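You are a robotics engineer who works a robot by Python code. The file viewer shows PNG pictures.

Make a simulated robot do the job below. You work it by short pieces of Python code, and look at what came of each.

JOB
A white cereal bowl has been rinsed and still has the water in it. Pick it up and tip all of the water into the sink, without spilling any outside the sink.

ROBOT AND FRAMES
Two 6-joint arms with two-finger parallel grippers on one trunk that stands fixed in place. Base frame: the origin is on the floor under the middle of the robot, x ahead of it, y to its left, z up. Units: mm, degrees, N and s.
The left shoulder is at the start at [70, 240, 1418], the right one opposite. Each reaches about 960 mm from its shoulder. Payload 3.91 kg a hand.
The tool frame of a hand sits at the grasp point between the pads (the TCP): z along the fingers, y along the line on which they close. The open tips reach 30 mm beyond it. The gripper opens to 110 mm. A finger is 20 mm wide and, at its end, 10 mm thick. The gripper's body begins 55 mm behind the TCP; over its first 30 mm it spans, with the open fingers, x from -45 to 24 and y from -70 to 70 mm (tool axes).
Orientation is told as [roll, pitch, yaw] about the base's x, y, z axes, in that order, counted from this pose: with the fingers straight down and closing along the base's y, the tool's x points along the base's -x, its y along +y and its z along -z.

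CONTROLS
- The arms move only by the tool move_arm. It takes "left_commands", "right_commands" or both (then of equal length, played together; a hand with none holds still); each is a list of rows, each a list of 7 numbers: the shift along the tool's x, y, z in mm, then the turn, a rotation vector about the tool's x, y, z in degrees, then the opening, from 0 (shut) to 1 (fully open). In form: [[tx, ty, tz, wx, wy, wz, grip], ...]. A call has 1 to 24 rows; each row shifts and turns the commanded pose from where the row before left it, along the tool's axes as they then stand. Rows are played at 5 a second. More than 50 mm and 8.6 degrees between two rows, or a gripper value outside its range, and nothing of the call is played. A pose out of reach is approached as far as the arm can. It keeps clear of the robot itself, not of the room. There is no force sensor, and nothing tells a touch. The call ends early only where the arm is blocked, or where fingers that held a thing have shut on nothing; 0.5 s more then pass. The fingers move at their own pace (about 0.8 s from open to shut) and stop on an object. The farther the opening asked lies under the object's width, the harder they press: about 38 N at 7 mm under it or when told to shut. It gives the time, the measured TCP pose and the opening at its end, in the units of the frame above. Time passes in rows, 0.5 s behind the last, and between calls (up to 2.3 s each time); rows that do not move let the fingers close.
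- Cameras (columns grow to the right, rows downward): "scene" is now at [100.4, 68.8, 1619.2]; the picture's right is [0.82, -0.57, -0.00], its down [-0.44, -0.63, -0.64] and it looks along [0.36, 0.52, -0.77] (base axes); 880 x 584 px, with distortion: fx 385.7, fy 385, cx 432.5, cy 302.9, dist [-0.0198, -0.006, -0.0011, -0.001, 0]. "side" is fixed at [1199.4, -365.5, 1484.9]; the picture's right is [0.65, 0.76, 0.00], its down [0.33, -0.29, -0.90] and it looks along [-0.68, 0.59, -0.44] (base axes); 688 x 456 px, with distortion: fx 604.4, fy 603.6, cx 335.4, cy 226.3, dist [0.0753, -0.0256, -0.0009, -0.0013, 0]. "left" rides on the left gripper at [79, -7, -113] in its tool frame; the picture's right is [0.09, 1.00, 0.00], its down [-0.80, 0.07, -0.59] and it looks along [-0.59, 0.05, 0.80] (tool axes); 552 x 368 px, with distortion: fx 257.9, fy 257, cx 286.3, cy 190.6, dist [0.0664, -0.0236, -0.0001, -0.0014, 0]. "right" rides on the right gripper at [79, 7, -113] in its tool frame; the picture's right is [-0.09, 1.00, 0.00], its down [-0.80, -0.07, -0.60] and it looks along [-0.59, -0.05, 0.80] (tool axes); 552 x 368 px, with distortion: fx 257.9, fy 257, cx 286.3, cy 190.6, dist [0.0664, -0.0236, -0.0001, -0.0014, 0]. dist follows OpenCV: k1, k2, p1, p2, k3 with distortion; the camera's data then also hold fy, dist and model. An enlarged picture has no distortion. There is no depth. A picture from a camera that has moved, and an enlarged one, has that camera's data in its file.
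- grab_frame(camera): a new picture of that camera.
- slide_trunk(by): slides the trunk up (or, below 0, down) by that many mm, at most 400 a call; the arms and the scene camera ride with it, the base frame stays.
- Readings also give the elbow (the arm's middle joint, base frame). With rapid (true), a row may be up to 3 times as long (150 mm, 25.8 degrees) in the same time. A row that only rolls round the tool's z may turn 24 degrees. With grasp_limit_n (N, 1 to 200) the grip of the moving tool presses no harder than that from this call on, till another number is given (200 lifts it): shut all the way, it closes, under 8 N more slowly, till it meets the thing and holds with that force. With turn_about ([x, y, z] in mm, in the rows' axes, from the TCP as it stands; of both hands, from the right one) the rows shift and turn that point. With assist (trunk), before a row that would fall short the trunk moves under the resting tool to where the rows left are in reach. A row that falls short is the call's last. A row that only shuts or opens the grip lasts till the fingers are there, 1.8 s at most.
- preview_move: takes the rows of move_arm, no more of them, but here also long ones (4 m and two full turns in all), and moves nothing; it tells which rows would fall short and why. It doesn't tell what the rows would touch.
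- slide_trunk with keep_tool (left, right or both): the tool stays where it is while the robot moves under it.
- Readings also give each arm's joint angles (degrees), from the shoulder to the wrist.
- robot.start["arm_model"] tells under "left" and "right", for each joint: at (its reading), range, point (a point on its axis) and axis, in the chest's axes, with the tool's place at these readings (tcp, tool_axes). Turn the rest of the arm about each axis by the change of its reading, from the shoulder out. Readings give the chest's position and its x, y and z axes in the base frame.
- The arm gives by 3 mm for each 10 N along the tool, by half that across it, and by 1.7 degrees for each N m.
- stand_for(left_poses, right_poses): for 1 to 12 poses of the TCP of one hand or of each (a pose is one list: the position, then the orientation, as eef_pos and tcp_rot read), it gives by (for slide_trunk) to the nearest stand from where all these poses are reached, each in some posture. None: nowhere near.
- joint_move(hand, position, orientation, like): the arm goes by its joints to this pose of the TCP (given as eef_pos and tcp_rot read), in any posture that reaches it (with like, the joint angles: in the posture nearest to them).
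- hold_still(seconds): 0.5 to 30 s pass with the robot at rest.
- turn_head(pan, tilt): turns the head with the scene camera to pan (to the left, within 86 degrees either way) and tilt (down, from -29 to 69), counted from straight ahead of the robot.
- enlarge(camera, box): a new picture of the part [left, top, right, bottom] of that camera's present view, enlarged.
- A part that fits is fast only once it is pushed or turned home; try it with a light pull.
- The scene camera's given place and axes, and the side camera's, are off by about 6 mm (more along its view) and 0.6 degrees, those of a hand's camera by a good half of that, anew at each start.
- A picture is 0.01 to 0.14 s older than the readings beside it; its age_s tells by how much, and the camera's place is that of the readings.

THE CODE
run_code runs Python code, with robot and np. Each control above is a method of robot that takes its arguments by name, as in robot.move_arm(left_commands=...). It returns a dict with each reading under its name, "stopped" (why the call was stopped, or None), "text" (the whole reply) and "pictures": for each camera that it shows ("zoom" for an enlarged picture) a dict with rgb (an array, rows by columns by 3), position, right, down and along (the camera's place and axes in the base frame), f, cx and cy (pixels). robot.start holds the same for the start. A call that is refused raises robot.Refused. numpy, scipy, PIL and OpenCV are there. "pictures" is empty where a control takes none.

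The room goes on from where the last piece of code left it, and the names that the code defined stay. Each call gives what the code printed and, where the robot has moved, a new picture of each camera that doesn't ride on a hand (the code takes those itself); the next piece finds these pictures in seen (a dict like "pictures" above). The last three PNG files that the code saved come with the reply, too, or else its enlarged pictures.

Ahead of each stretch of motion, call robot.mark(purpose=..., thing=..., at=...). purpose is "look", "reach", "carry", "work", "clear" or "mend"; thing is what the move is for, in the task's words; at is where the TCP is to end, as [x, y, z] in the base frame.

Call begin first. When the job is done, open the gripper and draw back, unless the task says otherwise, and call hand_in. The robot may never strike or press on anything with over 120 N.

Request:
begin()

```text
The code runs in /workdir/runs/start0.
clock: 0.0
left_eef_pos: [429.8, 546.1, 1128.8]
left_tcp_rot: [-0.1, 0.0, 0.0]
left_opening: 110.0
left_joint angles: [-8.6, 82.0, 0.0, 109.8, 79.5, -84.5, 19.7]
left_elbow: [78.9, 648.4, 1357.4]
right_eef_pos: [723.1, -238.9, 1102.6]
right_tcp_rot: [-0.2, 0.1, -0.1]
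right_opening: 109.8
right_joint angles: [47.8, 0.1, 0.0, 67.7, 0.1, -115.5, -0.1]
right_elbow: [387.0, -241.3, 1157.5]
trunk travel left (down, up): [-913.0, 27.0]
chest position: [5.0, 3.1, 1417.9]
chest axes: [[1.0, 0.0, -0.0029], [0.0, 1.0, -0.0015], [0.0029, 0.0015, 1.0]]
head pan, tilt: [55.4, 50.3]
at 0 s; pictures: scene, side
```

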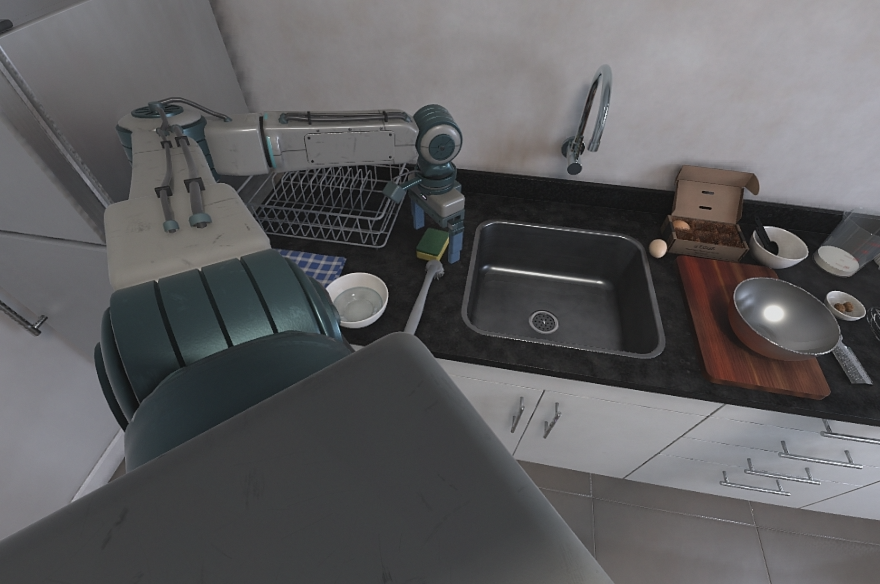

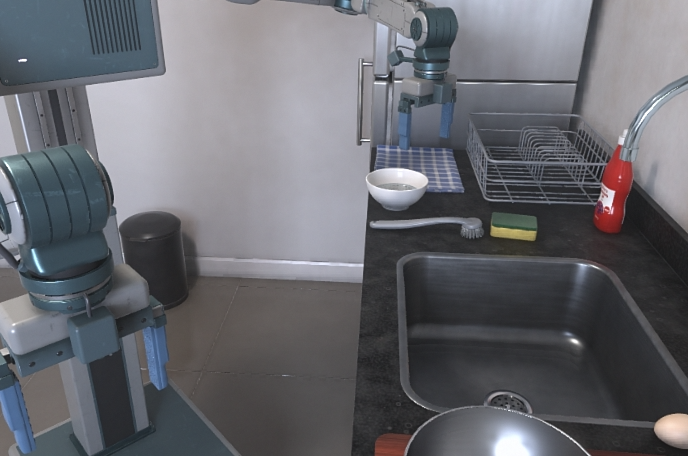

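```python
print(robot.start.keys())
print(robot.start['arm_model'])
from PIL import Image
import cv2
S=robot.start['pictures']
for k,v in S.items(): print(k,{a:b for a,b in v.items() if a!='rgb'})
z1=robot.enlarge(camera='scene',box=[305,255,425,345]); 
z2=robot.enlarge(camera='side',box=[345,145,455,235])
l0=robot.grab_frame(camera='left')
print(z1['text']);print(z1['pictures'].keys())
Image.fromarray(z1['pictures']['zoom']['rgb']).save('a.png')
Image.fromarray(z2['pictures']['zoom']['rgb']).save('b.png')
Image.fromarray(l0['pictures']['left']['rgb']).save('c.png')
for z in (z1,z2,l0):
  for k,v in z['pictures'].items(): print(k,v['rgb'].shape,{a:b for a,b in v.items() if a!='rgb'})
```

```text
dict_keys(['stopped', 'text', 'clock', 'left_eef_pos', 'left_tcp_rot', 'left_opening', 'left_joint angles', 'left_elbow', 'right_eef_pos', 'right_tcp_rot', 'right_opening', 'right_joint angles', 'right_elbow', 'trunk travel left (down, up)', 'chest position', 'chest axes', 'head pan, tilt', 'pictures', 'arm_model'])
{'left': {'at': [-8.61, 81.96, 0.0, 109.77, 79.48, -84.54, 19.65], 'range': [[-66.0, 170.0], [-23.0, 147.0], [0.0, 0.0], [2.0, 144.0], [-164.0, 164.0], [-115.0, 115.0], [-172.0, 172.0]], 'point': [[65.8, 163.6, 1.1], [65.8, 237.8, 1.3], [63.3, 359.6, -15.6], [77.2, 643.9, -57.8], [191.5, 623.9, -71.9], [421.1, 542.0, -94.4], [421.4, 542.1, -149.4]], 'axis': [[0.0, -1.0, -0.0015], [0.9892, 0.0002, -0.1468], [0.0, 0.0, 0.0], [-0.1453, -0.1384, -0.9797], [-0.9378, 0.3348, 0.0919], [-0.3365, -0.9417, -0.0034], [-0.0043, -0.0021, 1.0]], 'slides': [False, False, False, False, False, False, False], 'tcp': [421.9, 542.4, -284.4], 'tool_axes': [[-1.0, 0.0002, -0.0043], [0.0002, 1.0, 0.0021], [0.0043, 0.0021, -1.0]]}, 'right': {'at': [47.84, 0.09, 0.0, 67.74, 0.08, -115.47, -0.05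], 'range': [[-66.0, 170.0], [-23.0, 147.0], [0.0, 0.0], [2.0, 144.0], [-164.0, 164.0], [-115.0, 115.0], [-172.0, 172.0]], 'point': [[65.8, -168.0, 0.6], [65.8, -242.2, 0.5], [157.3, -242.2, -81.8], [384.0, -242.4, -258.9], [496.4, -242.5, -226.9], [716.9, -242.9, -120.5], [717.2, -242.8, -175.5]], 'axis': [[0.0, -1.0, -0.0015], [-0.669, 0.0011, -0.7433], [0.0, 0.0, 0.0], [-0.0011, -1.0, -0.0005], [0.9007, -0.0012, 0.4344], [-0.0005, -1.0, -0.0018], [0.0049, 0.0018, -1.0]], 'slides': [False, False, False, False, False, False, False], 'tcp': [717.8, -242.5, -310.5], 'tool_axes': [[-1.0, -0.0004, -0.0049], [-0.0005, 1.0, 0.0018], [0.0049, 0.0018, -1.0]]}}
scene {'position': array([ 100.4,   68.8, 1619.2]), 'right': array([ 0.823 , -0.568 , -0.0015]), 'down': array([-0.4389, -0.6342, -0.6366]), 'along': array([ 0.3606,  0.5246, -0.7712]), 'f': 385.7, 'cx': 432.5, 'cy': 302.9, 'fy': 385.0, 'dist': array([-0.0198, -0.006 , -0.0011, -0.001 ,  0.    ]), 'model': 'radial', 'age_s': 0.017}
right {'position': array([ 647.1, -232.1, 1215.1]), 'right': array([ 0.0873,  0.9962, -0.0013]), 'down': array([ 0.8014, -0.0695,  0.5942]), 'along': array([ 0.5918, -0.053 , -0.8043]), 'f': 257.9, 'cx': 286.3, 'cy': 190.6, 'fy': 257.0, 'dist': array([ 0.0664, -0.0236, -0.0001, -0.0014,  0.    ]), 'model': 'radial', 'age_s': 0.019}
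left {'position': array([ 351.4,  540.5, 1242.2]), 'right': array([-0.0887,  0.996 , -0.0017]), 'down': array([0.8017, 0.0724, 0.5934]), 'along': array([ 0.5911,  0.0512, -0.805 ]), 'f': 257.9, 'cx': 286.3, 'cy': 190.6, 'fy': 257.0, 'dist': array([ 0.0664, -0.0236, -0.0001, -0.0014,  0.    ]), 'model': 'radial', 'age_s': 0.043}
side {'position': array([1199.4, -365.5, 1484.9]), 'right': array([0.6516, 0.7585, 0.    ]), 'down': array([ 0.3334, -0.2864, -0.8982]), 'along': array([-0.6813,  0.5853, -0.4396]), 'f': 604.4, 'cx': 335.4, 'cy': 226.3, 'fy': 603.6, 'dist': array([ 0.0753, -0.0256, -0.0009, -0.0013,  0.    ]), 'model': 'radial', 'age_s': 0.034}
6.43 times; it has an f, cx and cy of its own
dict_keys(['zoom'])
zoom (580, 880, 3) {'position': array([ 100.4,   68.8, 1619.2]), 'right': array([ 0.823 , -0.568 , -0.0015]), 'down': array([-0.4389, -0.6342, -0.6366]), 'along': array([ 0.3606,  0.5246, -0.7712]), 'f': 2478.4, 'cx': 874.2, 'cy': 308.1, 'age_s': 0.017}
zoom (452, 688, 3) {'position': array([1199.4, -365.5, 1484.9]), 'right': array([0.6516, 0.7585, 0.    ]), 'down': array([ 0.3334, -0.2864, -0.8982]), 'along': array([-0.6813,  0.5853, -0.4396]), 'f': 3038.0, 'cx': 19.7, 'cy': 408.5, 'age_s': 0.034}
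left (368, 552, 3) {'position': array([ 351.4,  540.5, 1242.2]), 'right': array([-0.0887,  0.996 , -0.0017]), 'down': array([0.8017, 0.0724, 0.5934]), 'along': array([ 0.5911,  0.0512, -0.805 ]), 'f': 257.9, 'cx': 286.3, 'cy': 190.6, 'fy': 257.0, 'dist': array([ 0.0664, -0.0236, -0.0001, -0.0014,  0.    ]), 'model': 'radial', 'age_s': 0.043}
at 0 s; pictures: a.png, b.png, c.png
```

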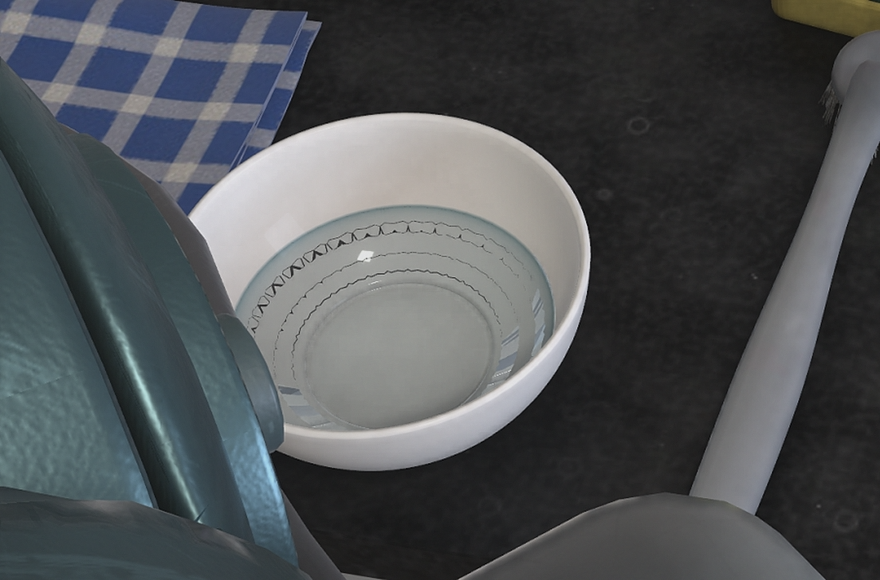

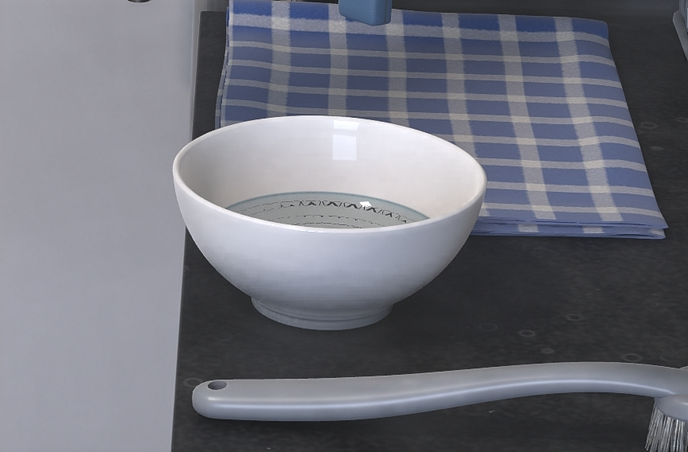

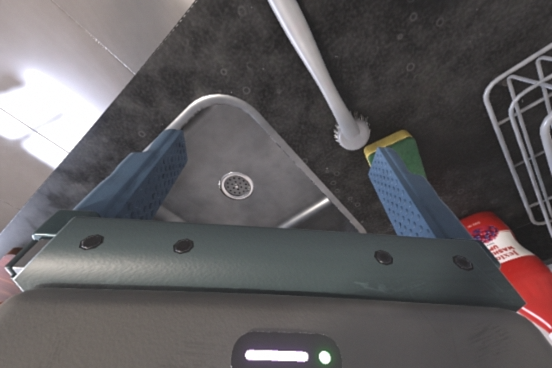

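```python
from scipy.optimize import least_squares
from scipy.spatial.transform import Rotation as Rot
def Kd(c):
    K=np.array([[c['f'],0,c['cx']],[0,c.get('fy',c['f']),c['cy']],[0,0,1.]])
    return K,np.array(c.get('dist',np.zeros(5)),float)
def Rc(c): return np.array([c['right'],c['down'],c['along']],float)
def ray(c,uv):
    K,d=Kd(c); p=cv2.undistortPoints(np.array([[uv]],float),K,d)[0,0]
    v=Rc(c).T@np.array([p[0],p[1],1]); return np.array(c['position'],float),v/np.linalg.norm(v)
def proj(c,P):
    K,d=Kd(c); P=np.atleast_2d(P).astype(float); q=(P-c['position'])@Rc(c).T
    return cv2.projectPoints(q,np.zeros(3),np.zeros(3),K,d)[0][:,0]
def onz(c,uv,z):
    o,v=ray(c,uv); return o+v*(z-o[2])/v[2]
def tri(*obs):
    A=np.zeros((3,3));b=np.zeros(3);rs=[ray(c,uv) for c,uv in obs]
    for o,v in rs:
        M=np.eye(3)-np.outer(v,v);A+=M;b+=M@o
    P=np.linalg.solve(A,b)
    return P,[float(np.linalg.norm(np.cross(P-o,v))) for o,v in rs]
A=z1['pictures']['zoom'];B=z2['pictures']['zoom'];L0=l0['pictures']['left']
ra=[(191,211),(230,171),(280,141),(340,119),(400,112),(460,118),(520,143),(565,183),(590,245),(581,300),(555,344),(510,386),(450,419),(390,435),(330,439),(290,433)]
rb=[(173,168),(185,146),(220,128),(270,118),(320,115),(380,120),(430,133),(470,155),(487,181),(470,207),(430,224),(380,232),(330,232),(270,225),(220,211),(185,188)]
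def res(p):
    r=[]
    for c,pts in ((A,ra),(B,rb)):
        t=np.linspace(0,2*np.pi,1500);U=proj(c,np.c_[p[0]+p[3]*np.cos(t),p[1]+p[3]*np.sin(t),np.full_like(t,p[2])])
        for q in pts: r.append(np.min(np.linalg.norm(U-q,axis=1)))
    return r
print(tri((A,(385,275)),(B,(330,172))))
p0=tri((A,(385,275)),(B,(330,172)))[0]
f=least_squares(res,[*p0,70],diff_step=1e-3);print(f.x,np.round(f.fun,1))
for z in (950,960,970,980):
  for c,pts in ((A,ra),(B,rb)):
    P=np.array([onz(c,q,z) for q in pts]); g=least_squares(lambda p:np.linalg.norm(P[:,:2]-p[:2],axis=1)-p[2],[*P.mean(0)[:2],70]);print(z,g.x,np.std(g.fun))
print('drain',tri((S['scene'],(543,321)),(S['side'],(508,404)),(L0,(236,185))))
z3=robot.enlarge(camera='scene',box=[440,195,700,375]);z4=robot.enlarge(camera='side',box=[350,200,688,440])
Image.fromarray(z3['pictures']['zoom']['rgb']).save('a.png')
Image.fromarray(z4['pictures']['zoom']['rgb']).save('b.png')
C=z3['pictures']['zoom'];D=z4['pictures']['zoom']
```

```text
(array([276.11407571, 626.21775669, 954.19116175]), [4.349587199232164, 4.3495871992322925])
[275.81585632 636.26579039 951.83644155  76.01172399] [ 0.5  2.   3.   5.7  6.6  7.2  5.5  4.   2.1  2.1  5.4  7.7  8.1  8.9
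  8.3  9.1 18.7 10.7  1.9  3.   5.2  8.3 12.6 19.9 19.4  4.4  2.1  5.4
  6.7  9.2 12.6 15.6]
950 [278.66896025 640.42818988  75.69127974] 0.3945492678415339
950 [271.65445322 626.42178022  74.95223585] 1.0252731932472632
960 [276.00504871 631.88622649  74.56020861] 0.38865343299631405
960 [288.9987334  607.87772002  73.55099757] 1.0061056256038317
970 [273.34113717 623.34426311  73.42913749] 0.38275759815110705
970 [306.34301358 589.33365981  72.14975928] 0.9869380579603888
980 [270.67722564 614.80229972  72.29806636] 0.37686176330588983
980 [323.68729376 570.78959961  70.748521  ] 0.9677704903169672
drain (array([751.49446719, 443.8149257 , 698.47946855]), [9.37645614343481, 4.748228871152669, 5.759005001967514])
at 0 s; pictures: a.png, b.png
```

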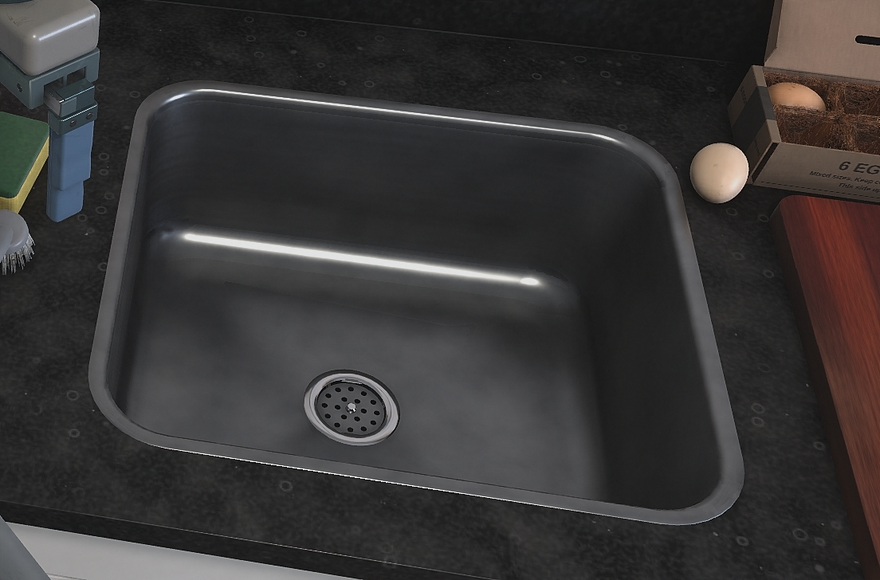

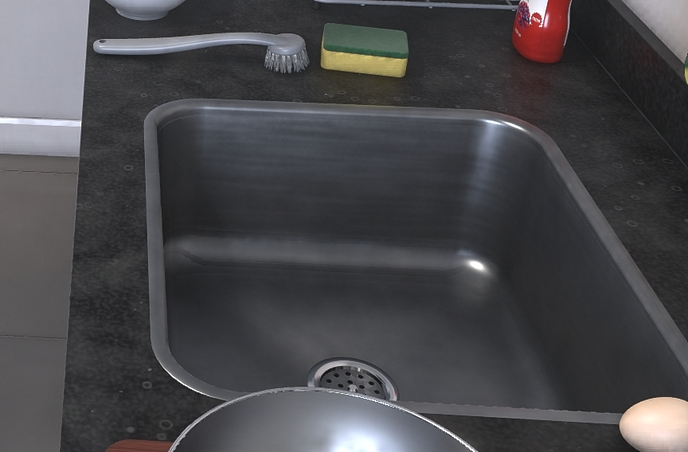

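```python
for z in (870,880,890,900):
    print(z)
    print(' scene',[np.round(onz(C,q,z)[:2]).tolist() for q in [(160,97),(640,152),(716,497),(122,417),(400,108),(400,466),(126,250),(700,330)]])
    print(' side',[np.round(onz(D,q,z)[:2]).tolist() for q in [(168,113),(520,124),(185,372),(340,112),(160,240),(600,250)]])
    print(' left',[np.round(onz(L0,q,z)[:2]).tolist() for q in [(215,103),(300,170)]])
z5=robot.enlarge(camera='scene',box=[380,175,500,295]);z6=robot.enlarge(camera='side',box=[370,50,550,250]);z7=robot.enlarge(camera='left',box=[250,0,450,200])
E=z5['pictures']['zoom'];F=z6['pictures']['zoom'];G=z7['pictures']['zoom']
for n,c in zip('abc',(E,F,G)): Image.fromarray(c['rgb']).save(n+'.png')
```

```text
870
 scene [[754.0, 745.0], [1064.0, 434.0], [797.0, 169.0], [489.0, 468.0], [930.0, 603.0], [630.0, 317.0], [601.0, 604.0], [924.0, 272.0]]
 side [[466.0, 467.0], [730.0, 737.0], [757.0, 175.0], [588.0, 612.0], [624.0, 287.0], [892.0, 576.0]]
 left [[479.0, 450.0], [579.0, 583.0]]
880
 scene [[746.0, 736.0], [1052.0, 430.0], [788.0, 167.0], [484.0, 463.0], [919.0, 596.0], [623.0, 313.0], [595.0, 597.0], [913.0, 269.0]]
 side [[478.0, 453.0], [738.0, 719.0], [764.0, 166.0], [598.0, 596.0], [633.0, 277.0], [897.0, 561.0]]
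 left [[476.0, 452.0], [573.0, 582.0]]
890
 scene [[737.0, 727.0], [1039.0, 425.0], [778.0, 166.0], [479.0, 457.0], [908.0, 589.0], [616.0, 310.0], [588.0, 590.0], [902.0, 267.0]]
 side [[490.0, 440.0], [745.0, 701.0], [771.0, 158.0], [608.0, 580.0], [643.0, 266.0], [902.0, 546.0]]
 left [[473.0, 455.0], [567.0, 581.0]]
900
 scene [[728.0, 718.0], [1026.0, 420.0], [769.0, 165.0], [474.0, 452.0], [897.0, 581.0], [608.0, 307.0], [581.0, 583.0], [891.0, 264.0]]
 side [[502.0, 426.0], [753.0, 683.0], [778.0, 149.0], [618.0, 564.0], [652.0, 255.0], [907.0, 530.0]]
 left [[469.0, 457.0], [561.0, 580.0]]
at 0 s; pictures: a.png, b.png, c.png
```

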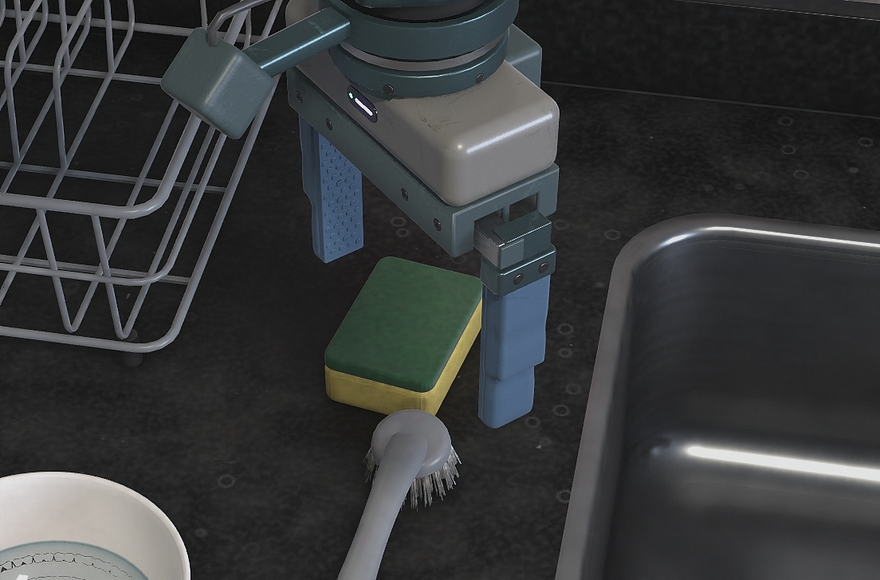

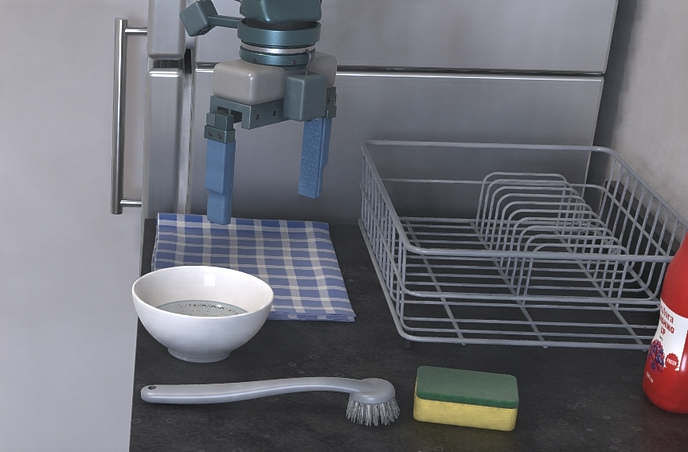

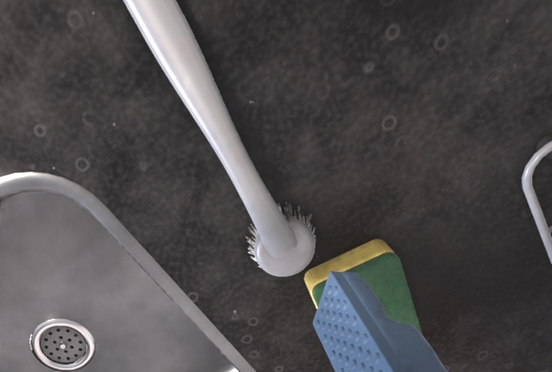

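```python
def adj(c,p):
    c=dict(c);Rm=Rot.from_rotvec(np.radians(p[3:6])).as_matrix()
    c['position']=np.array(c['position'])+p[:3]
    for k in('right','down','along'): c[k]=Rm@np.array(c[k])
    return c
def circ_res(c,pts,cen,r):
    P=np.array([onz(c,q,cen[2]) for q in pts]);return np.linalg.norm(P[:,:2]-cen[:2],axis=1)-r
feat=[[(0,C,(351,407)),(1,D,(351,386)),(2,G,(62,347))],
 [(0,E,(326,361)),(1,F,(418,367)),(2,G,(396,254))],
 [(0,E,(431,389)),(1,F,(416,393))],
 [(0,E,(386,257)),(1,F,(516,376))],
 [(0,E,(411,440)),(1,F,(373,386)),(2,G,(284,249))]]
fix=[([429.8,486.1,1098.8],[(0,E,(505,417)),(1,F,(219,221))]),([429.8,606.1,1098.8],[(0,E,(338,253)),(1,F,(309,195))])]
def bres(x):
    cp=x[:18].reshape(3,6);r=[]
    for i,s in enumerate((1,1,.55)): r+=list(cp[i,:3]/(5*s))+list(cp[i,3:]/(.45*s))
    for j,fs in enumerate(feat):
        P=x[22+3*j:25+3*j]
        for i,c,uv in fs:
            o,v=ray(adj(c,cp[i]),uv);r+=list(np.cross(P-o,v)/1.2)
    for P,fs in fix:
        for i,c,uv in fs:
            o,v=ray(adj(c,cp[i]),uv);r+=list(np.cross(np.array(P)-o,v)/1.5)
    r+=list(circ_res(adj(A,cp[0]),ra,x[18:21],x[21])/1.)+list(circ_res(adj(B,cp[1]),rb,x[18:21],x[21])/2.)
    return r
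x0=np.r_[np.zeros(18),276,636,950,75,np.concatenate([tri(*[(c,uv) for i,c,uv in fs])[0] for fs in feat])]
bf=least_squares(bres,x0);cp=bf.x[:18].reshape(3,6);print(np.round(cp,2),bf.x[18:22],bf.x[22:].reshape(-1,3),bf.cost)
bc=bf.x[18:21];Aa=adj(A,cp[0]);Ba=adj(B,cp[1])
# wall profile from the silhouette in the side view
sil=[(173,172),(175,192),(181,215),(192,240),(208,263),(228,283),(250,296),(487,185),(483,207),(473,232),(458,256),(438,277),(415,294),(394,304)]
for dz in (0,5,10,15,20,25,30,35,40,45,50,55,60):
    rr=[np.linalg.norm(onz(Ba,q,bc[2]-dz)[:2]-bc[:2]) for q in sil]; print(dz,round(min(rr[:7]),1),round(min(rr[7:]),1))
foot=[(252,305),(265,318),(290,327),(322,330),(355,328),(380,320),(391,310)]
g=least_squares(lambda p:circ_res(Ba,foot,np.r_[bc[:2],p[0]],p[1]),[880,35]);print('foot',g.x)
wat=[(240,295),(280,250),(340,216),(410,204),(470,214),(525,250),(553,305),(549,342)]
g=least_squares(lambda p:circ_res(Aa,wat,np.r_[bc[:2],p[0]],p[1]),[915,55]);print('water',g.x,np.round(g.fun,1))
Sa=adj(S['scene'],cp[0]);Sb=adj(S['side'],cp[1])
print('tap tip',tri((Sa,(593,149)),(Sb,(627,160))))
print('sink',[np.round(onz(adj(C,cp[0]),q,882)[:2]).tolist() for q in [(160,97),(640,152),(716,497),(122,417),(400,108),(400,466),(126,250),(700,330)]])
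print('edge',[np.round(onz(adj(D,cp[1]),q,880)[:2]).tolist() for q in [(89,10),(61,440)]])
```

```text
[[-1.51  1.65  1.58 -0.24  0.26  0.24]
 [ 0.22  0.73  0.67  0.28 -0.3  -0.25]
 [ 3.12  1.11 -0.99  0.09 -0.07  0.03]] [272.15166895 641.20899251 946.8855331   75.59311338] [[756.11804798 447.12983301 694.42265933]
 [491.87155142 726.22208998 911.05497238]
 [527.13646872 673.42280873 911.53226528]
 [568.70599133 779.03134507 912.2756174 ]
 [494.83414921 645.7108542  914.61213561]] 7.276225993667518
0 75.5 75.0
5 75.5 75.4
10 74.3 74.2
15 74.1 74.0
20 71.7 71.7
25 70.7 70.1
30 67.7 67.6
35 65.3 64.6
40 61.4 60.9
45 58.0 56.9
50 52.4 51.4
55 44.9 44.6
60 39.1 38.5
foot [878.55300307  34.62587042]
water [913.46056395  59.16993864] [ 0.3 -0.4  0.2  0.3 -0.  -0.6  0.3  0. ]
tap tip (array([ 836.06945763,  525.76544457, 1179.58938601]), [2.71564819190695, 2.715648191906691])
sink [[733.0, 731.0], [1037.0, 429.0], [779.0, 168.0], [476.0, 461.0], [905.0, 593.0], [614.0, 313.0], [584.0, 594.0], [902.0, 270.0]]
edge [[231.0, 584.0], [759.0, 54.0]]
at 0 s; pictures: none, as the robot has not moved
```

```python
M=robot.start['arm_model']['left'];chp=np.array(robot.start['chest position']);cha=np.array(robot.start['chest axes']).T
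R0=np.diag([-1.,1,-1])
def R_of(rpy): return Rot.from_euler('xyz',rpy,degrees=True).as_matrix()@R0
def rpy_of(R): return Rot.from_matrix(R@R0.T).as_euler('xyz',degrees=True)
idx=[0,1,3,4,5,6]
def fk(q6,dz=0):
    R=np.eye(3);t=np.zeros(3);pts=[]
    for q,i in zip(q6,idx):
        a=np.array(M['axis'][i]);a=a/np.linalg.norm(a);p=np.array(M['point'][i]);pts.append(R@p+t)
        Ri=Rot.from_rotvec(a*np.radians(q-M['at'][i])).as_matrix()
        t=t+R@(p-Ri@p);R=R@Ri
    W=lambda p:chp+[0,0,dz]+cha@p
    return W(R@np.array(M['tcp'])+t),cha@R@np.array(M['tool_axes']).T,[W(p) for p in pts]
q0=np.array(M['at'])[idx];lo,hi=np.array(M['range'])[idx].T
print(fk(q0)[0])
def ik(P,R,q,dz=0):
    def r(q):
        p,Rq,_=fk(q,dz);return np.r_[p-P,np.degrees(Rot.from_matrix(Rq@R.T).as_rotvec())*3]
    s=least_squares(r,np.clip(q,lo+.01,hi-.01),bounds=(lo,hi));return s.x,np.linalg.norm(s.fun)
Rz=lambda a:Rot.from_euler('z',a,degrees=True).as_matrix()
Rx=lambda a:Rot.from_euler('x',a,degrees=True).as_matrix()
# bowl frame: origin at rim centre, grasp on its -y side, lip on its +y side
LEAN=15
gP=np.array([0,-73.0,1.0]);gR=Rx(LEAN)@R0;lipB=np.array([0,74.,0])
print(gR[:,2])
def tool_from_bowl(c,yaw,tilt=0):
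    Rb=Rz(yaw)@Rx(-tilt);return c+Rb@gP,Rb@gR
def tool_from_lip(l,yaw,tilt):
    Rb=Rz(yaw)@Rx(-tilt);return tool_from_bowl(l-Rb@lipB,yaw,tilt)
u=np.array([.708,-.706,0]);n=np.array([.706,.708,0]);sc=np.array([757,450,880.])
np.set_printoptions(precision=1,suppress=True,linewidth=160)
for yaw in (0,20,45,70,90):
    P,R=tool_from_bowl(bc,yaw);q,e=ik(P,R,q0);print('yaw',yaw,'grasp',P,q,round(e,1),fk(q)[2][2])
    for tilt in (0,30,60,85,110):
        P,R=tool_from_lip(sc-50*n-30*u+[0,0,100 if tilt==0 else 20],yaw,tilt);q,e=ik(P,R,q);print('   ',tilt,P,q,round(e,1),fk(q)[2][2],fk(q)[2][4])
```

```text
[ 426.07524  545.0734  1131.46289]
[ 0.          0.25881905 -0.96592583]
yaw 0 grasp [272.2 568.2 947.9] [-54.8  90.  115.1  44.4 -53.5  49. ] 3.4 [  82.3  650.9 1402.2]
    0 [700.5 288.8 981. ] [-66.  147.   96.1  79.5  13.8  66.9] 199.7 [ 393.2  464.3 1540.2] [ 525.6  454.3 1205. ]
    30 [700.5 309.  974.4] [-66.  147.   92.2  55.9  24.1  98.8] 159.5 [ 393.2  464.3 1540.2] [ 544.6  467.6 1213. ]
    60 [ 700.5  363.1 1027.8] [-66.  147.   83.4  45.1  40.4 117.9] 107.0 [ 393.2  464.3 1540.2] [ 584.5  497.4 1236.4]
    85 [ 700.5  424.  1046.5] [-66.  143.5  77.9  44.3  52.1 123.4] 127.7 [ 380.2  484.7 1534.4] [ 591.5  541.2 1247.8]
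    110 [ 700.5  487.  1037.8] [-66.  134.5  76.3  50.   61.1 124. ] 182.7 [ 341.4  533.6 1517.1] [ 548.6  608.1 1231.7]
yaw 20 grasp [297.1 572.6 947.9] [-34.9  71.4 110.7  48.5 -74.2  46.1] 0.0 [  12.3  629.5 1299.8]
    0 [750.7 297.6 981. ] [ 52.3   0.9  37.7 -13.7 -95.   18.7] 0.0 [ 407.6  247.  1184. ] [ 767.6  251.4 1164.5]
    30 [743.8 316.6 974.4] [ 44.9  10.7  49.4  22.1 -91.3  13.8] 0.0 [ 369.6  316.7 1147.5] [ 727.   362.8 1157.9]
    60 [ 725.3  367.5 1027.8] [ 40.6  23.2  53.   62.2 -89.7   8.5] 0.0 [ 331.   402.3 1145.2] [ 679.4  493.8 1162.2]
    85 [ 704.5  424.7 1046.5] [ 40.8  30.1  39.3  92.2 -90.9  -6. ] 0.0 [ 317.9  446.4 1163.2] [ 643.5  592.4 1111.5]
    110 [ 682.9  483.9 1037.8] [  50.6   32.2    6.   109.  -102.7  -26.8] 17.6 [ 351.7  459.4 1214. ] [ 598.4  651.3 1034.3]
yaw 45 grasp [323.8 589.6 947.9] [-22.5  63.6 102.7  51.5 -86.3  58.3] 0.0 [  19.8  608.3 1242.7]
    0 [804.4 331.8 981. ] [ 68.6   4.    6.   -9.8 -78.   42.9] 27.3 [ 458.8  269.7 1287.9] [ 799.7  295.1 1173.2]
    30 [790.1 346.1 974.4] [ 52.3  11.3  35.4  19.2 -79.6  34.5] 0.0 [ 401.1  321.1 1188.5] [ 755.4  380.9 1157.9]
    60 [ 751.8  384.4 1027.8] [ 35.6  23.4  61.5  56.8 -73.8  31.4] 0.0 [ 306.3  404.  1124.6] [ 656.8  479.4 1162.2]
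    85 [ 708.8  427.4 1046.5] [ 24.8  32.4  64.3  94.7 -61.6  14.6] 0.0 [ 234.3  460.4 1112.7] [ 582.6  553.7 1111.5]
    110 [ 664.2  472.  1037.8] [ 20.3  34.5  52.5 133.1 -67.3 -14.5] 0.0 [ 206.8  472.8 1108.4] [ 530.4  605.9 1021.3]
yaw 70 grasp [340.7 616.2 947.9] [-15.3  61.6  93.6  56.5 -90.8  73.7] 0.0 [  38.8  601.6 1225.2]
    0 [838.6 385.5 981. ] [ 69.1   8.6   6.   -4.  -73.7  62.2] 62.0 [ 456.8  302.1 1293. ] [ 795.8  355.9 1182.7]
    30 [819.6 392.4 974.4] [ 62.   12.8  16.   14.8 -66.1  54.8] 0.0 [ 433.2  331.5 1248.4] [ 773.4  409.3 1157.9]
    60 [ 768.7  410.9 1027.8] [ 32.4  22.4  67.6  41.7 -62.   58. ] 0.0 [ 290.8  397.4 1109.4] [ 642.5  456.9 1162.1]
    85 [ 711.6  431.7 1046.5] [ 15.9  30.7  79.7  71.8 -36.7  44.8] 0.0 [ 186.8  449.9 1084.9] [ 543.8  492.8 1111.5]
    110 [ 652.3  453.3 1037.8] [  5.3  32.6  76.4 144.4 -29.5 -22. ] 0.0 [ 122.6  462.  1076.6] [ 474.5  518.1 1021.3]
yaw 90 grasp [345.2 641.2 947.9] [-12.5  62.3  86.5  62.2 -90.8  86.9] 0.0 [  49.   604.  1228.2]
    0 [847.5 435.8 981. ] [ 69.2  12.7   6.    1.3 -71.6  77.4] 78.1 [ 451.7  331.1 1295.1] [ 786.3  410.5 1186.6]
    30 [827.3 435.8 974.4] [ 66.7  14.5   6.   10.4 -57.7  73.1] 5.6 [ 443.3  343.4 1280. ] [ 770.5  433.5 1158.2]
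    60 [ 773.1  435.8 1027.8] [ 31.3  20.8  70.4  23.9 -58.1  81.9] 0.0 [ 286.8  386.3 1101.3] [ 638.7  435.8 1162.1]
    85 [ 712.3  435.8 1046.5] [ 13.5  25.6  86.6  28.  -30.5  87.1] 0.0 [ 176.8  418.  1063.8] [ 533.7  435.9 1111.5]
    110 [ 649.2  435.8 1037.8] [  1.6  25.5  86.5  12.6   6.8 103. ] 0.0 [ 101.   417.6 1049.3] [ 460.   435.9 1021.2]
at 0 s; pictures: none, as the robot has not moved
```

```python
LEAN=16;gP=np.array([0,-73.6,1.0]);gR=Rx(LEAN)@R0
def pose(r): return np.array(r['left_eef_pos'],float),R_of(r['left_tcp_rot'])
def rows_from(start,poses):
    P,R=start;out=[]
    for P2,R2,g in poses:
        out.append([*(R.T@(P2-P)),*np.degrees(Rot.from_matrix(R.T@R2).as_rotvec()),g]);P,R=P2,R2
    return [[float(x) for x in r] for r in out]
ss=lambda s:s*s*(3-2*s)
def slerp(R1,R2,s): return R1@Rot.from_rotvec(s*Rot.from_matrix(R1.T@R2).as_rotvec()).as_matrix()
def line(a,b,N,g0,g1): return [(a[0]+(b[0]-a[0])*ss(i/N),slerp(a[1],b[1],ss(i/N)),g0+(g1-g0)*i/N) for i in range(1,N+1)]
def show(r): print(r['stopped'],r['clock'],r['left_eef_pos'],r['left_tcp_rot'],r['left_opening'],r['left_joint angles'],r['chest position'])
cur=pose(robot.start)
Pg,Rg=tool_from_bowl(bc,45);pre=(Pg-75*Rg[:,2],Rg);print(pre[0],rpy_of(Rg))
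rows=rows_from(cur,line(cur,pre,10,1,.4))
pv=robot.preview_move(left_commands=rows);print(pv['text'])
robot.mark(purpose='reach',thing='white cereal bowl',at=Pg.tolist())
r=robot.move_arm(left_commands=rows);show(r);cmd=pre
H=robot.grab_frame(camera='left')['pictures']['left']
Image.fromarray(H['rgb']).resize((1104,736),Image.LANCZOS).save('a.png')
```

```text
[ 338.8  574.5 1020. ] [16.  0. 45.]
left hand would fall short: row 4 (row 4: the arm can't take that pose from this posture; short by 15.0 mm and 5.0 degrees; another posture of the arm reaches the last pose; with assist the robot looks for a place from which the rows are in reach)
None 1.6 [399.8, 553.1, 1091.0] [5.3, 1.8, 15.6] 76.4 [-21.4, 89.2, 0.0, 111.7, 77.6, -75.0, 39.6] [5.0, 2.8, 1418.2]
at 2 s; pictures: scene, side, a.png
```

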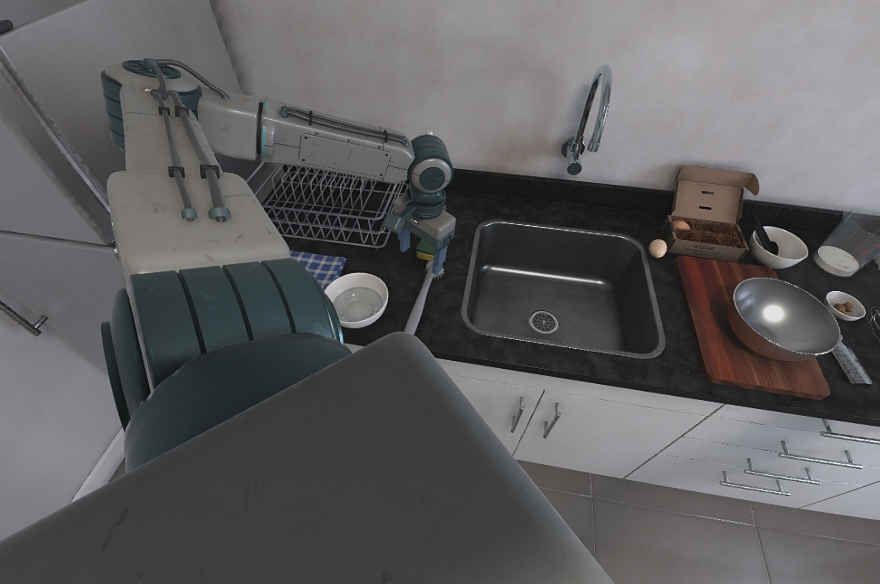

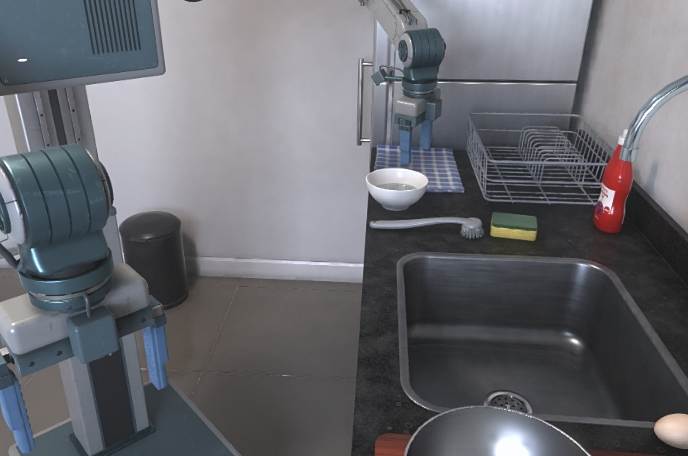

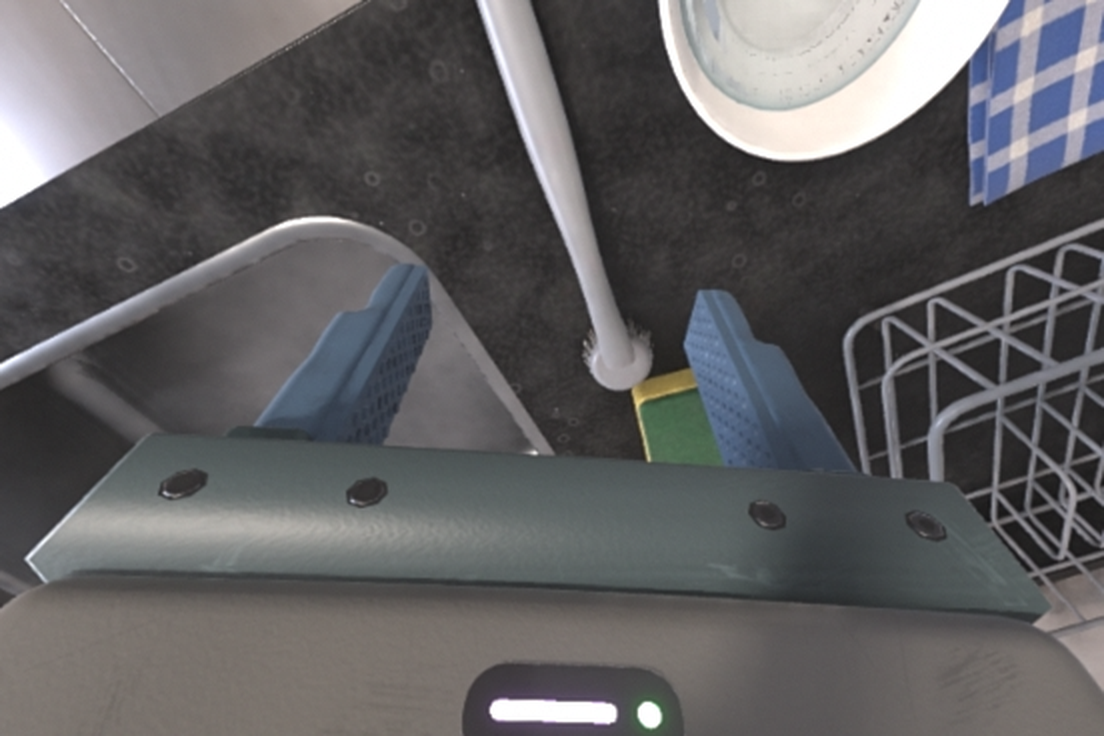

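```python
print(r['text'])
qn=np.array(r['left_joint angles'])[idx];cur=pose(r);print(fk(qn)[0],cur[0])
rng=np.random.default_rng(0)
def allik(P,R,dz=0,N=25):
    sol=[]
    for i in range(N):
        q,e=ik(P,R,rng.uniform(lo,hi),dz)
        if e<.5 and not any(np.abs(q-s).max()<2 for s in sol): sol.append(q)
    return sol
st=pose(robot.start)
for name,(P,R) in dict(start=st,now=fk(qn)[:2],pre=pre,grasp=(Pg,Rg)).items():
    print(name,[s for s in allik(P,R) if s[4]<0])
def jac(q,dz=0):
    p,R,_=fk(q,dz);J=[]
    for i in range(6):
        d=np.zeros(6);d[i]=.01;p2,R2,_=fk(q+d,dz);J.append(np.r_[(p2-p)/5,np.degrees(Rot.from_matrix(R2@R.T).as_rotvec())]/.01)
    return np.array(J).T
for q in (q0,qn,np.array([-22.5,63.6,102.7,51.5,-86.3,58.3])): print('det %.3f smin %.3f'%(np.linalg.det(jac(q)),np.linalg.svd(jac(q))[1][-1]))
```

```text
clock: 1.6
left_eef_pos: [399.8, 553.1, 1091.0]
left_tcp_rot: [5.3, 1.8, 15.6]
left_opening: 76.4
left_joint angles: [-21.4, 89.2, 0.0, 111.7, 77.6, -75.0, 39.6]
left_elbow: [86.3, 650.7, 1406.0]
left hand out of reach, approached as far as the arm can: row 5 (row 5: the arm can't take that pose from this posture; short by 23.0 mm and 7.0 degrees)
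right_eef_pos: [723.1, -239.3, 1103.0]
right_tcp_rot: [-0.2, 0.1, -0.1]
right_opening: 109.8
right_joint angles: [47.9, 0.1, 0.0, 67.7, 0.0, -115.5, -0.1]
right_elbow: [387.0, -241.3, 1157.5]
left joints allow a turn about the tool's z of: [210.0, -130.0]
trunk travel left (down, up): [-913.0, 27.0]
chest position: [5.0, 2.8, 1418.2]
chest axes: [[1.0, 0.0, -0.0029], [0.0, 1.0, -0.0014], [0.0029, 0.0014, 1.0]]
head pan, tilt: [55.4, 50.3]
[ 396.9  552.3 1093.7] [ 399.8  553.1 1091. ]
start [array([ -5.6,  78.1, 108.9,  77.1, -88.5,  18.5]), array([-25.5, 101.9, 108.9,  92.4, -62.1,  21. ])]
now [array([-21.4,  89.2, 111.7,  77.6, -75. ,  39.6])]
pre [array([-23.2,  75.2, 109.8,  61.6, -87.6,  66.2]), array([-47.4, 104.7, 109.8,  77.5, -56.9,  78. ])]
grasp [array([-21.5,  62.5, 102.6,  50.1, -88.2,  57.9])]
det 0.261 smin 0.073
det 0.024 smin 0.007
det 0.971 smin 0.245
at 2 s; pictures: none, as the robot has not moved
```

```python
def path2(a,b,N):
    out=[]
    for i in range(1,N+1):
        s=ss(i/N);P=a[0]+(b[0]-a[0])*np.array([s**1.6,s**1.6,1-(1-s)**1.4]);out.append((P,slerp(a[1],b[1],s),.69+(.4-.69)*min(1,i/(N-2))))
    return out
pre=(Pg-65*Rg[:,2],Rg)
pp=path2(cur,pre,7);q=qn-[0,5,0,0,0,0]
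for P,R,g in pp: q,e=ik(P,R,q-[0,2,0,0,0,0]);print(P,q,round(e,1))
rows=rows_from(cur,pp)
print(robot.preview_move(left_commands=rows)['text'])
later=[(Pg,Rg,0),(Pg+[0,0,30]+10*u,Rg,0),(Pg+[0,0,70]+40*u,Rg,0),(Pg+[0,0,75]+200*u,Rg,0)]
for uu,zz,t in ((-130,1010,0),(-60,935,25),(-30,910,60),(-10,915,85),(0,920,110)):
    later.append((*tool_from_lip(np.r_[(sc+uu*u-50*n)[:2],zz],45,t),0))
for P,R,g in later: q,e=ik(P,R,q);print(P,q,round(e,1),fk(q)[2][4])
pv=robot.preview_move(left_commands=rows_from(cur,pp+later));print(pv)
# rim as seen by the hand camera
rh=[(659,10),(664,55),(685,105),(720,141),(760,157),(800,160),(850,150),(900,122),(950,79),(990,28)]
rh=[((a+.5)/2-.5,(b+.5)/2-.5) for a,b in rh]
print(circ_res(H,rh,bc,75.5),circ_res(adj(H,cp[2]),rh,bc,75.5))
```

```text
[ 399.2  553.3 1084.8] [-13.2  77.9 110.6  70.5 -86.9  37.8] 0.0
[ 395.1  554.9 1069.5] [-12.   73.6 110.   66.1 -90.5  40.8] 0.0
[ 385.6  558.4 1050.4] [-12.8  70.7 109.4  62.2 -92.3  45.6] 0.0
[ 371.5  563.6 1032.2] [-15.1  69.6 108.9  59.6 -92.3  51.5] 0.0
[ 355.6  569.5 1018.7] [-18.2  70.2 108.8  58.8 -91.1  57.7] 0.0
[ 342.3  574.5 1011.8] [-21.3  72.  108.8  59.2 -89.3  62.8] 0.0
[ 336.9  576.5 1010.4] [-22.9  73.2 109.   59.8 -88.1  65. ] 0.0
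every row is in reach
[324.2 589.2 947.9] [-21.5  62.5 102.6  50.1 -88.2  57.9] 0.0 [ 361.2  552.2 1130.5]
[331.3 582.1 977.9] [-21.7  66.9 105.9  54.2 -89.2  61.2] 0.0 [ 368.3  545.1 1160.5]
[ 352.5  560.9 1017.9] [-15.8  66.5 109.5  55.6 -96.9  63. ] 0.0 [ 389.6  524.  1200.5]
[ 465.8  448.  1022.9] [   7.4   35.2  106.7   29.4 -115.    51.5] 29.2 [ 472.7  428.6 1202.6]
[ 734.  402. 1011.] [  55.4   10.    35.3   -7.3 -100.7   35.5] 0.0 [ 771.1  365.  1193.6]
[773.5 362.7 998.3] [ 51.4  11.9  41.5  14.7 -88.2  36.2] 0.0 [ 752.5  383.7 1185.9]
[ 752.   384.2 1038.3] [ 36.2  23.5  62.7  55.5 -75.4  32.9] 0.0 [ 658.7  477.6 1175. ]
[ 723.   413.3 1062.1] [ 27.   31.   65.3  90.3 -62.2  18.4] 0.0 [ 597.6  538.7 1130.2]
[ 685.3  451.  1058.4] [ 21.8  33.2  56.  128.9 -63.9 -10.1] 0.0 [ 551.3  585.  1045.1]
{'stopped': None, 'text': 'left hand would fall short: row 11, 12, 13 (row 11: joint 5 at its end (1 is at the shoulder); short by 83.0 mm and 1.0 degrees; another posture of the arm reaches the last pose; with assist the robot looks for a place from which the rows are in reach)', 'left hand would fall short': 'row 11, 12, 13 (row 11: joint 5 at its end (1 is at the shoulder); short by 83.0 mm and 1.0 degrees; another posture of the arm reaches the last pose; with assist the robot looks for a place from which the rows are in reach)', 'pictures': {}}
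[ 2.8  3.3  2.5  0.6 -1.6 -2.9 -3.1 -4.  -3.8 -3.6] [ 3.5  4.7  4.7  3.6  1.8  0.6  0.2 -1.2 -1.9 -2.7]
at 2 s; pictures: scene, side
```

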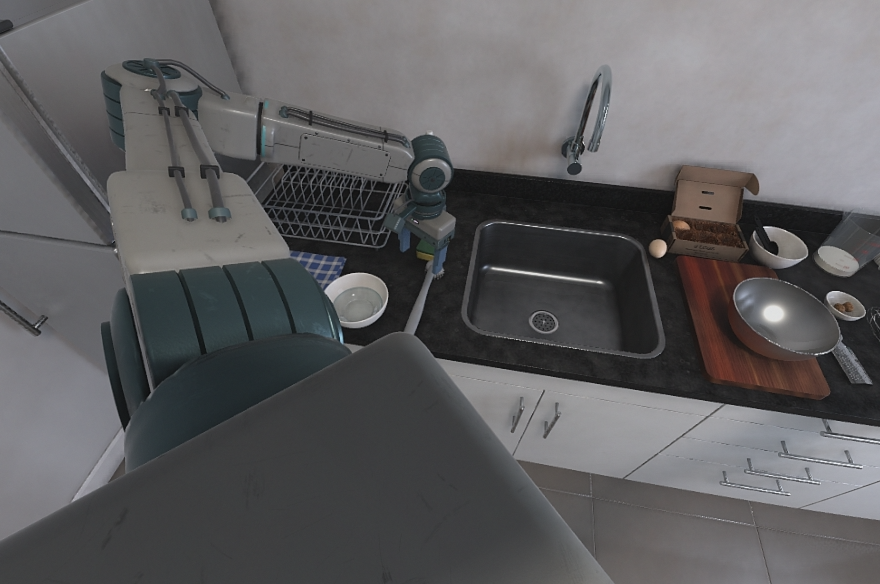

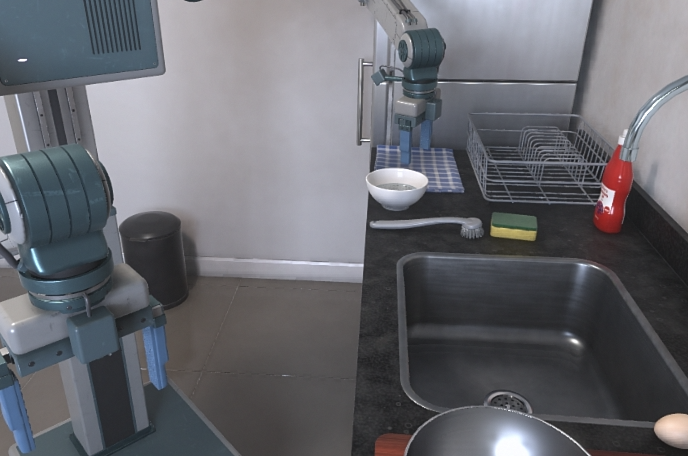

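```python
print('bowl u,n',(bc-sc)@u,(bc-sc)@n)
qg=np.array([-21.5,62.5,102.6,50.1,-88.2,57.9])
for zz in (1000,1015):
 for yaw in (45,30,15,0):
  for nn in (-200,-120,-50):
    q=qg;o=[]
    for uu in (-440,-370,-300,-230,-160,-90,-20):
        P,R=tool_from_bowl(np.r_[(sc+uu*u+nn*n)[:2],zz],yaw);q1,e=ik(P,R,q)
        if e<1:q=q1
        o.append('%4d/%3d/%3d%s'%(q1[4],q1[1],q1[2],'!' if e>1 else ' '))
    print(zz,'%3d %4d'%(yaw,nn),*o)
```

```text
bowl u,n -478.2661670954672 -206.92695502517148
1000  45 -200  -97/ 62/106  -113/ 45/105  -114/ 35/103! -114/ 24/ 99! -114/ 12/ 92! -114/  4/ 81! -114/  0/ 67!
1000  45 -120 -102/ 56/ 92  -111/ 43/ 90  -114/ 33/ 87! -114/ 24/ 82! -114/ 16/ 74! -113/  9/ 63  -107/  4/ 48 
1000  45  -50 -103/ 50/ 76  -108/ 41/ 75  -110/ 33/ 71  -110/ 25/ 65  -108/ 18/ 56  -103/ 12/ 43   -89/  7/ 13 
1000  30 -200  -91/ 67/112  -110/ 46/110  -114/ 34/108! -114/ 22/104! -114/ 10/ 97! -114/  2/ 87! -114/ -3/ 74!
1000  30 -120  -96/ 59/ 98  -108/ 45/ 96  -114/ 33/ 93  -114/ 24/ 89! -114/ 15/ 81! -113/  8/ 71  -108/  2/ 58 
1000  30  -50  -99/ 53/ 84  -106/ 43/ 82  -109/ 33/ 79  -110/ 25/ 73  -109/ 17/ 65  -105/ 11/ 54   -98/  6/ 37 
1000  15 -200  -79/ 76/117  -105/ 49/115  -114/ 33/113! -114/ 21/109! -114/  9/102! -114/  0/ 92! -114/ -4/ 81 
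1000  15 -120  -87/ 66/103  -103/ 48/102  -112/ 35/ 99  -114/ 24/ 94! -114/ 15/ 88  -112/  7/ 78  -108/  1/ 67 
1000  15  -50  -92/ 58/ 90  -102/ 46/ 89  -107/ 35/ 86  -109/ 26/ 81  -108/ 18/ 74  -105/ 11/ 64  -100/  5/ 50 
1000   0 -200  -65/ 89/120!  -97/ 55/120  -112/ 35/117  -114/ 22/113! -114/  9/107! -114/  0/ 98! -112/ -5/ 88 
1000   0 -120  -72/ 78/108   -96/ 54/107  -107/ 38/105  -112/ 26/100  -113/ 16/ 94  -111/  7/ 86  -108/  1/ 75 
1000   0  -50  -82/ 65/ 95   -96/ 51/ 95  -104/ 38/ 92  -107/ 28/ 88  -107/ 19/ 81  -105/ 12/ 73  -101/  5/ 61 
1015  45 -200  -97/ 65/108  -114/ 47/106  -114/ 37/105! -114/ 25/101! -114/ 13/ 94! -114/  4/ 83! -114/ -1/ 69!
1015  45 -120 -103/ 57/ 93  -113/ 45/ 91  -114/ 35/ 89! -114/ 25/ 84! -114/ 16/ 76! -114/  9/ 64! -109/  4/ 50 
1015  45  -50 -104/ 51/ 78  -110/ 42/ 76  -112/ 33/ 72  -112/ 25/ 66  -110/ 18/ 58  -105/ 12/ 45   -94/  7/ 20 
1015  30 -200  -89/ 71/113  -111/ 48/112  -114/ 36/110! -114/ 23/106! -114/ 10/ 99! -114/  2/ 89! -114/ -3/ 76!
1015  30 -120  -97/ 62/ 99  -110/ 46/ 98  -114/ 35/ 95! -114/ 25/ 91! -114/ 15/ 83! -114/  8/ 72! -110/  2/ 60 
1015  30  -50 -100/ 55/ 85  -107/ 44/ 84  -111/ 34/ 80  -112/ 25/ 75  -111/ 18/ 67  -107/ 11/ 56  -100/  6/ 39 
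1015  15 -200  -68/ 89/118  -106/ 51/117  -114/ 36/114! -114/ 23/111! -114/  9/104! -114/  0/ 94! -114/ -5/ 82!
1015  15 -120  -87/ 69/105  -105/ 50/104  -114/ 36/101  -114/ 25/ 96! -114/ 15/ 90! -114/  7/ 80  -110/  1/ 68 
1015  15  -50  -93/ 60/ 92  -103/ 47/ 90  -109/ 36/ 87  -111/ 26/ 82  -110/ 18/ 75  -107/ 11/ 66  -102/  5/ 52 
1015   0 -200  -69/ 89/121!  -97/ 58/121  -113/ 37/119  -114/ 23/115! -114/  9/109! -114/  0/100! -114/ -5/ 89 
1015   0 -120  -63/ 89/109!  -97/ 56/109  -109/ 40/106  -114/ 26/102  -114/ 16/ 96! -113/  7/ 87  -109/  1/ 77 
1015   0  -50  -82/ 68/ 97   -97/ 52/ 96  -105/ 39/ 94  -109/ 29/ 89  -109/ 19/ 83  -107/ 12/ 74  -103/  6/ 63
at 2 s; pictures: none, as the robot has not moved
```

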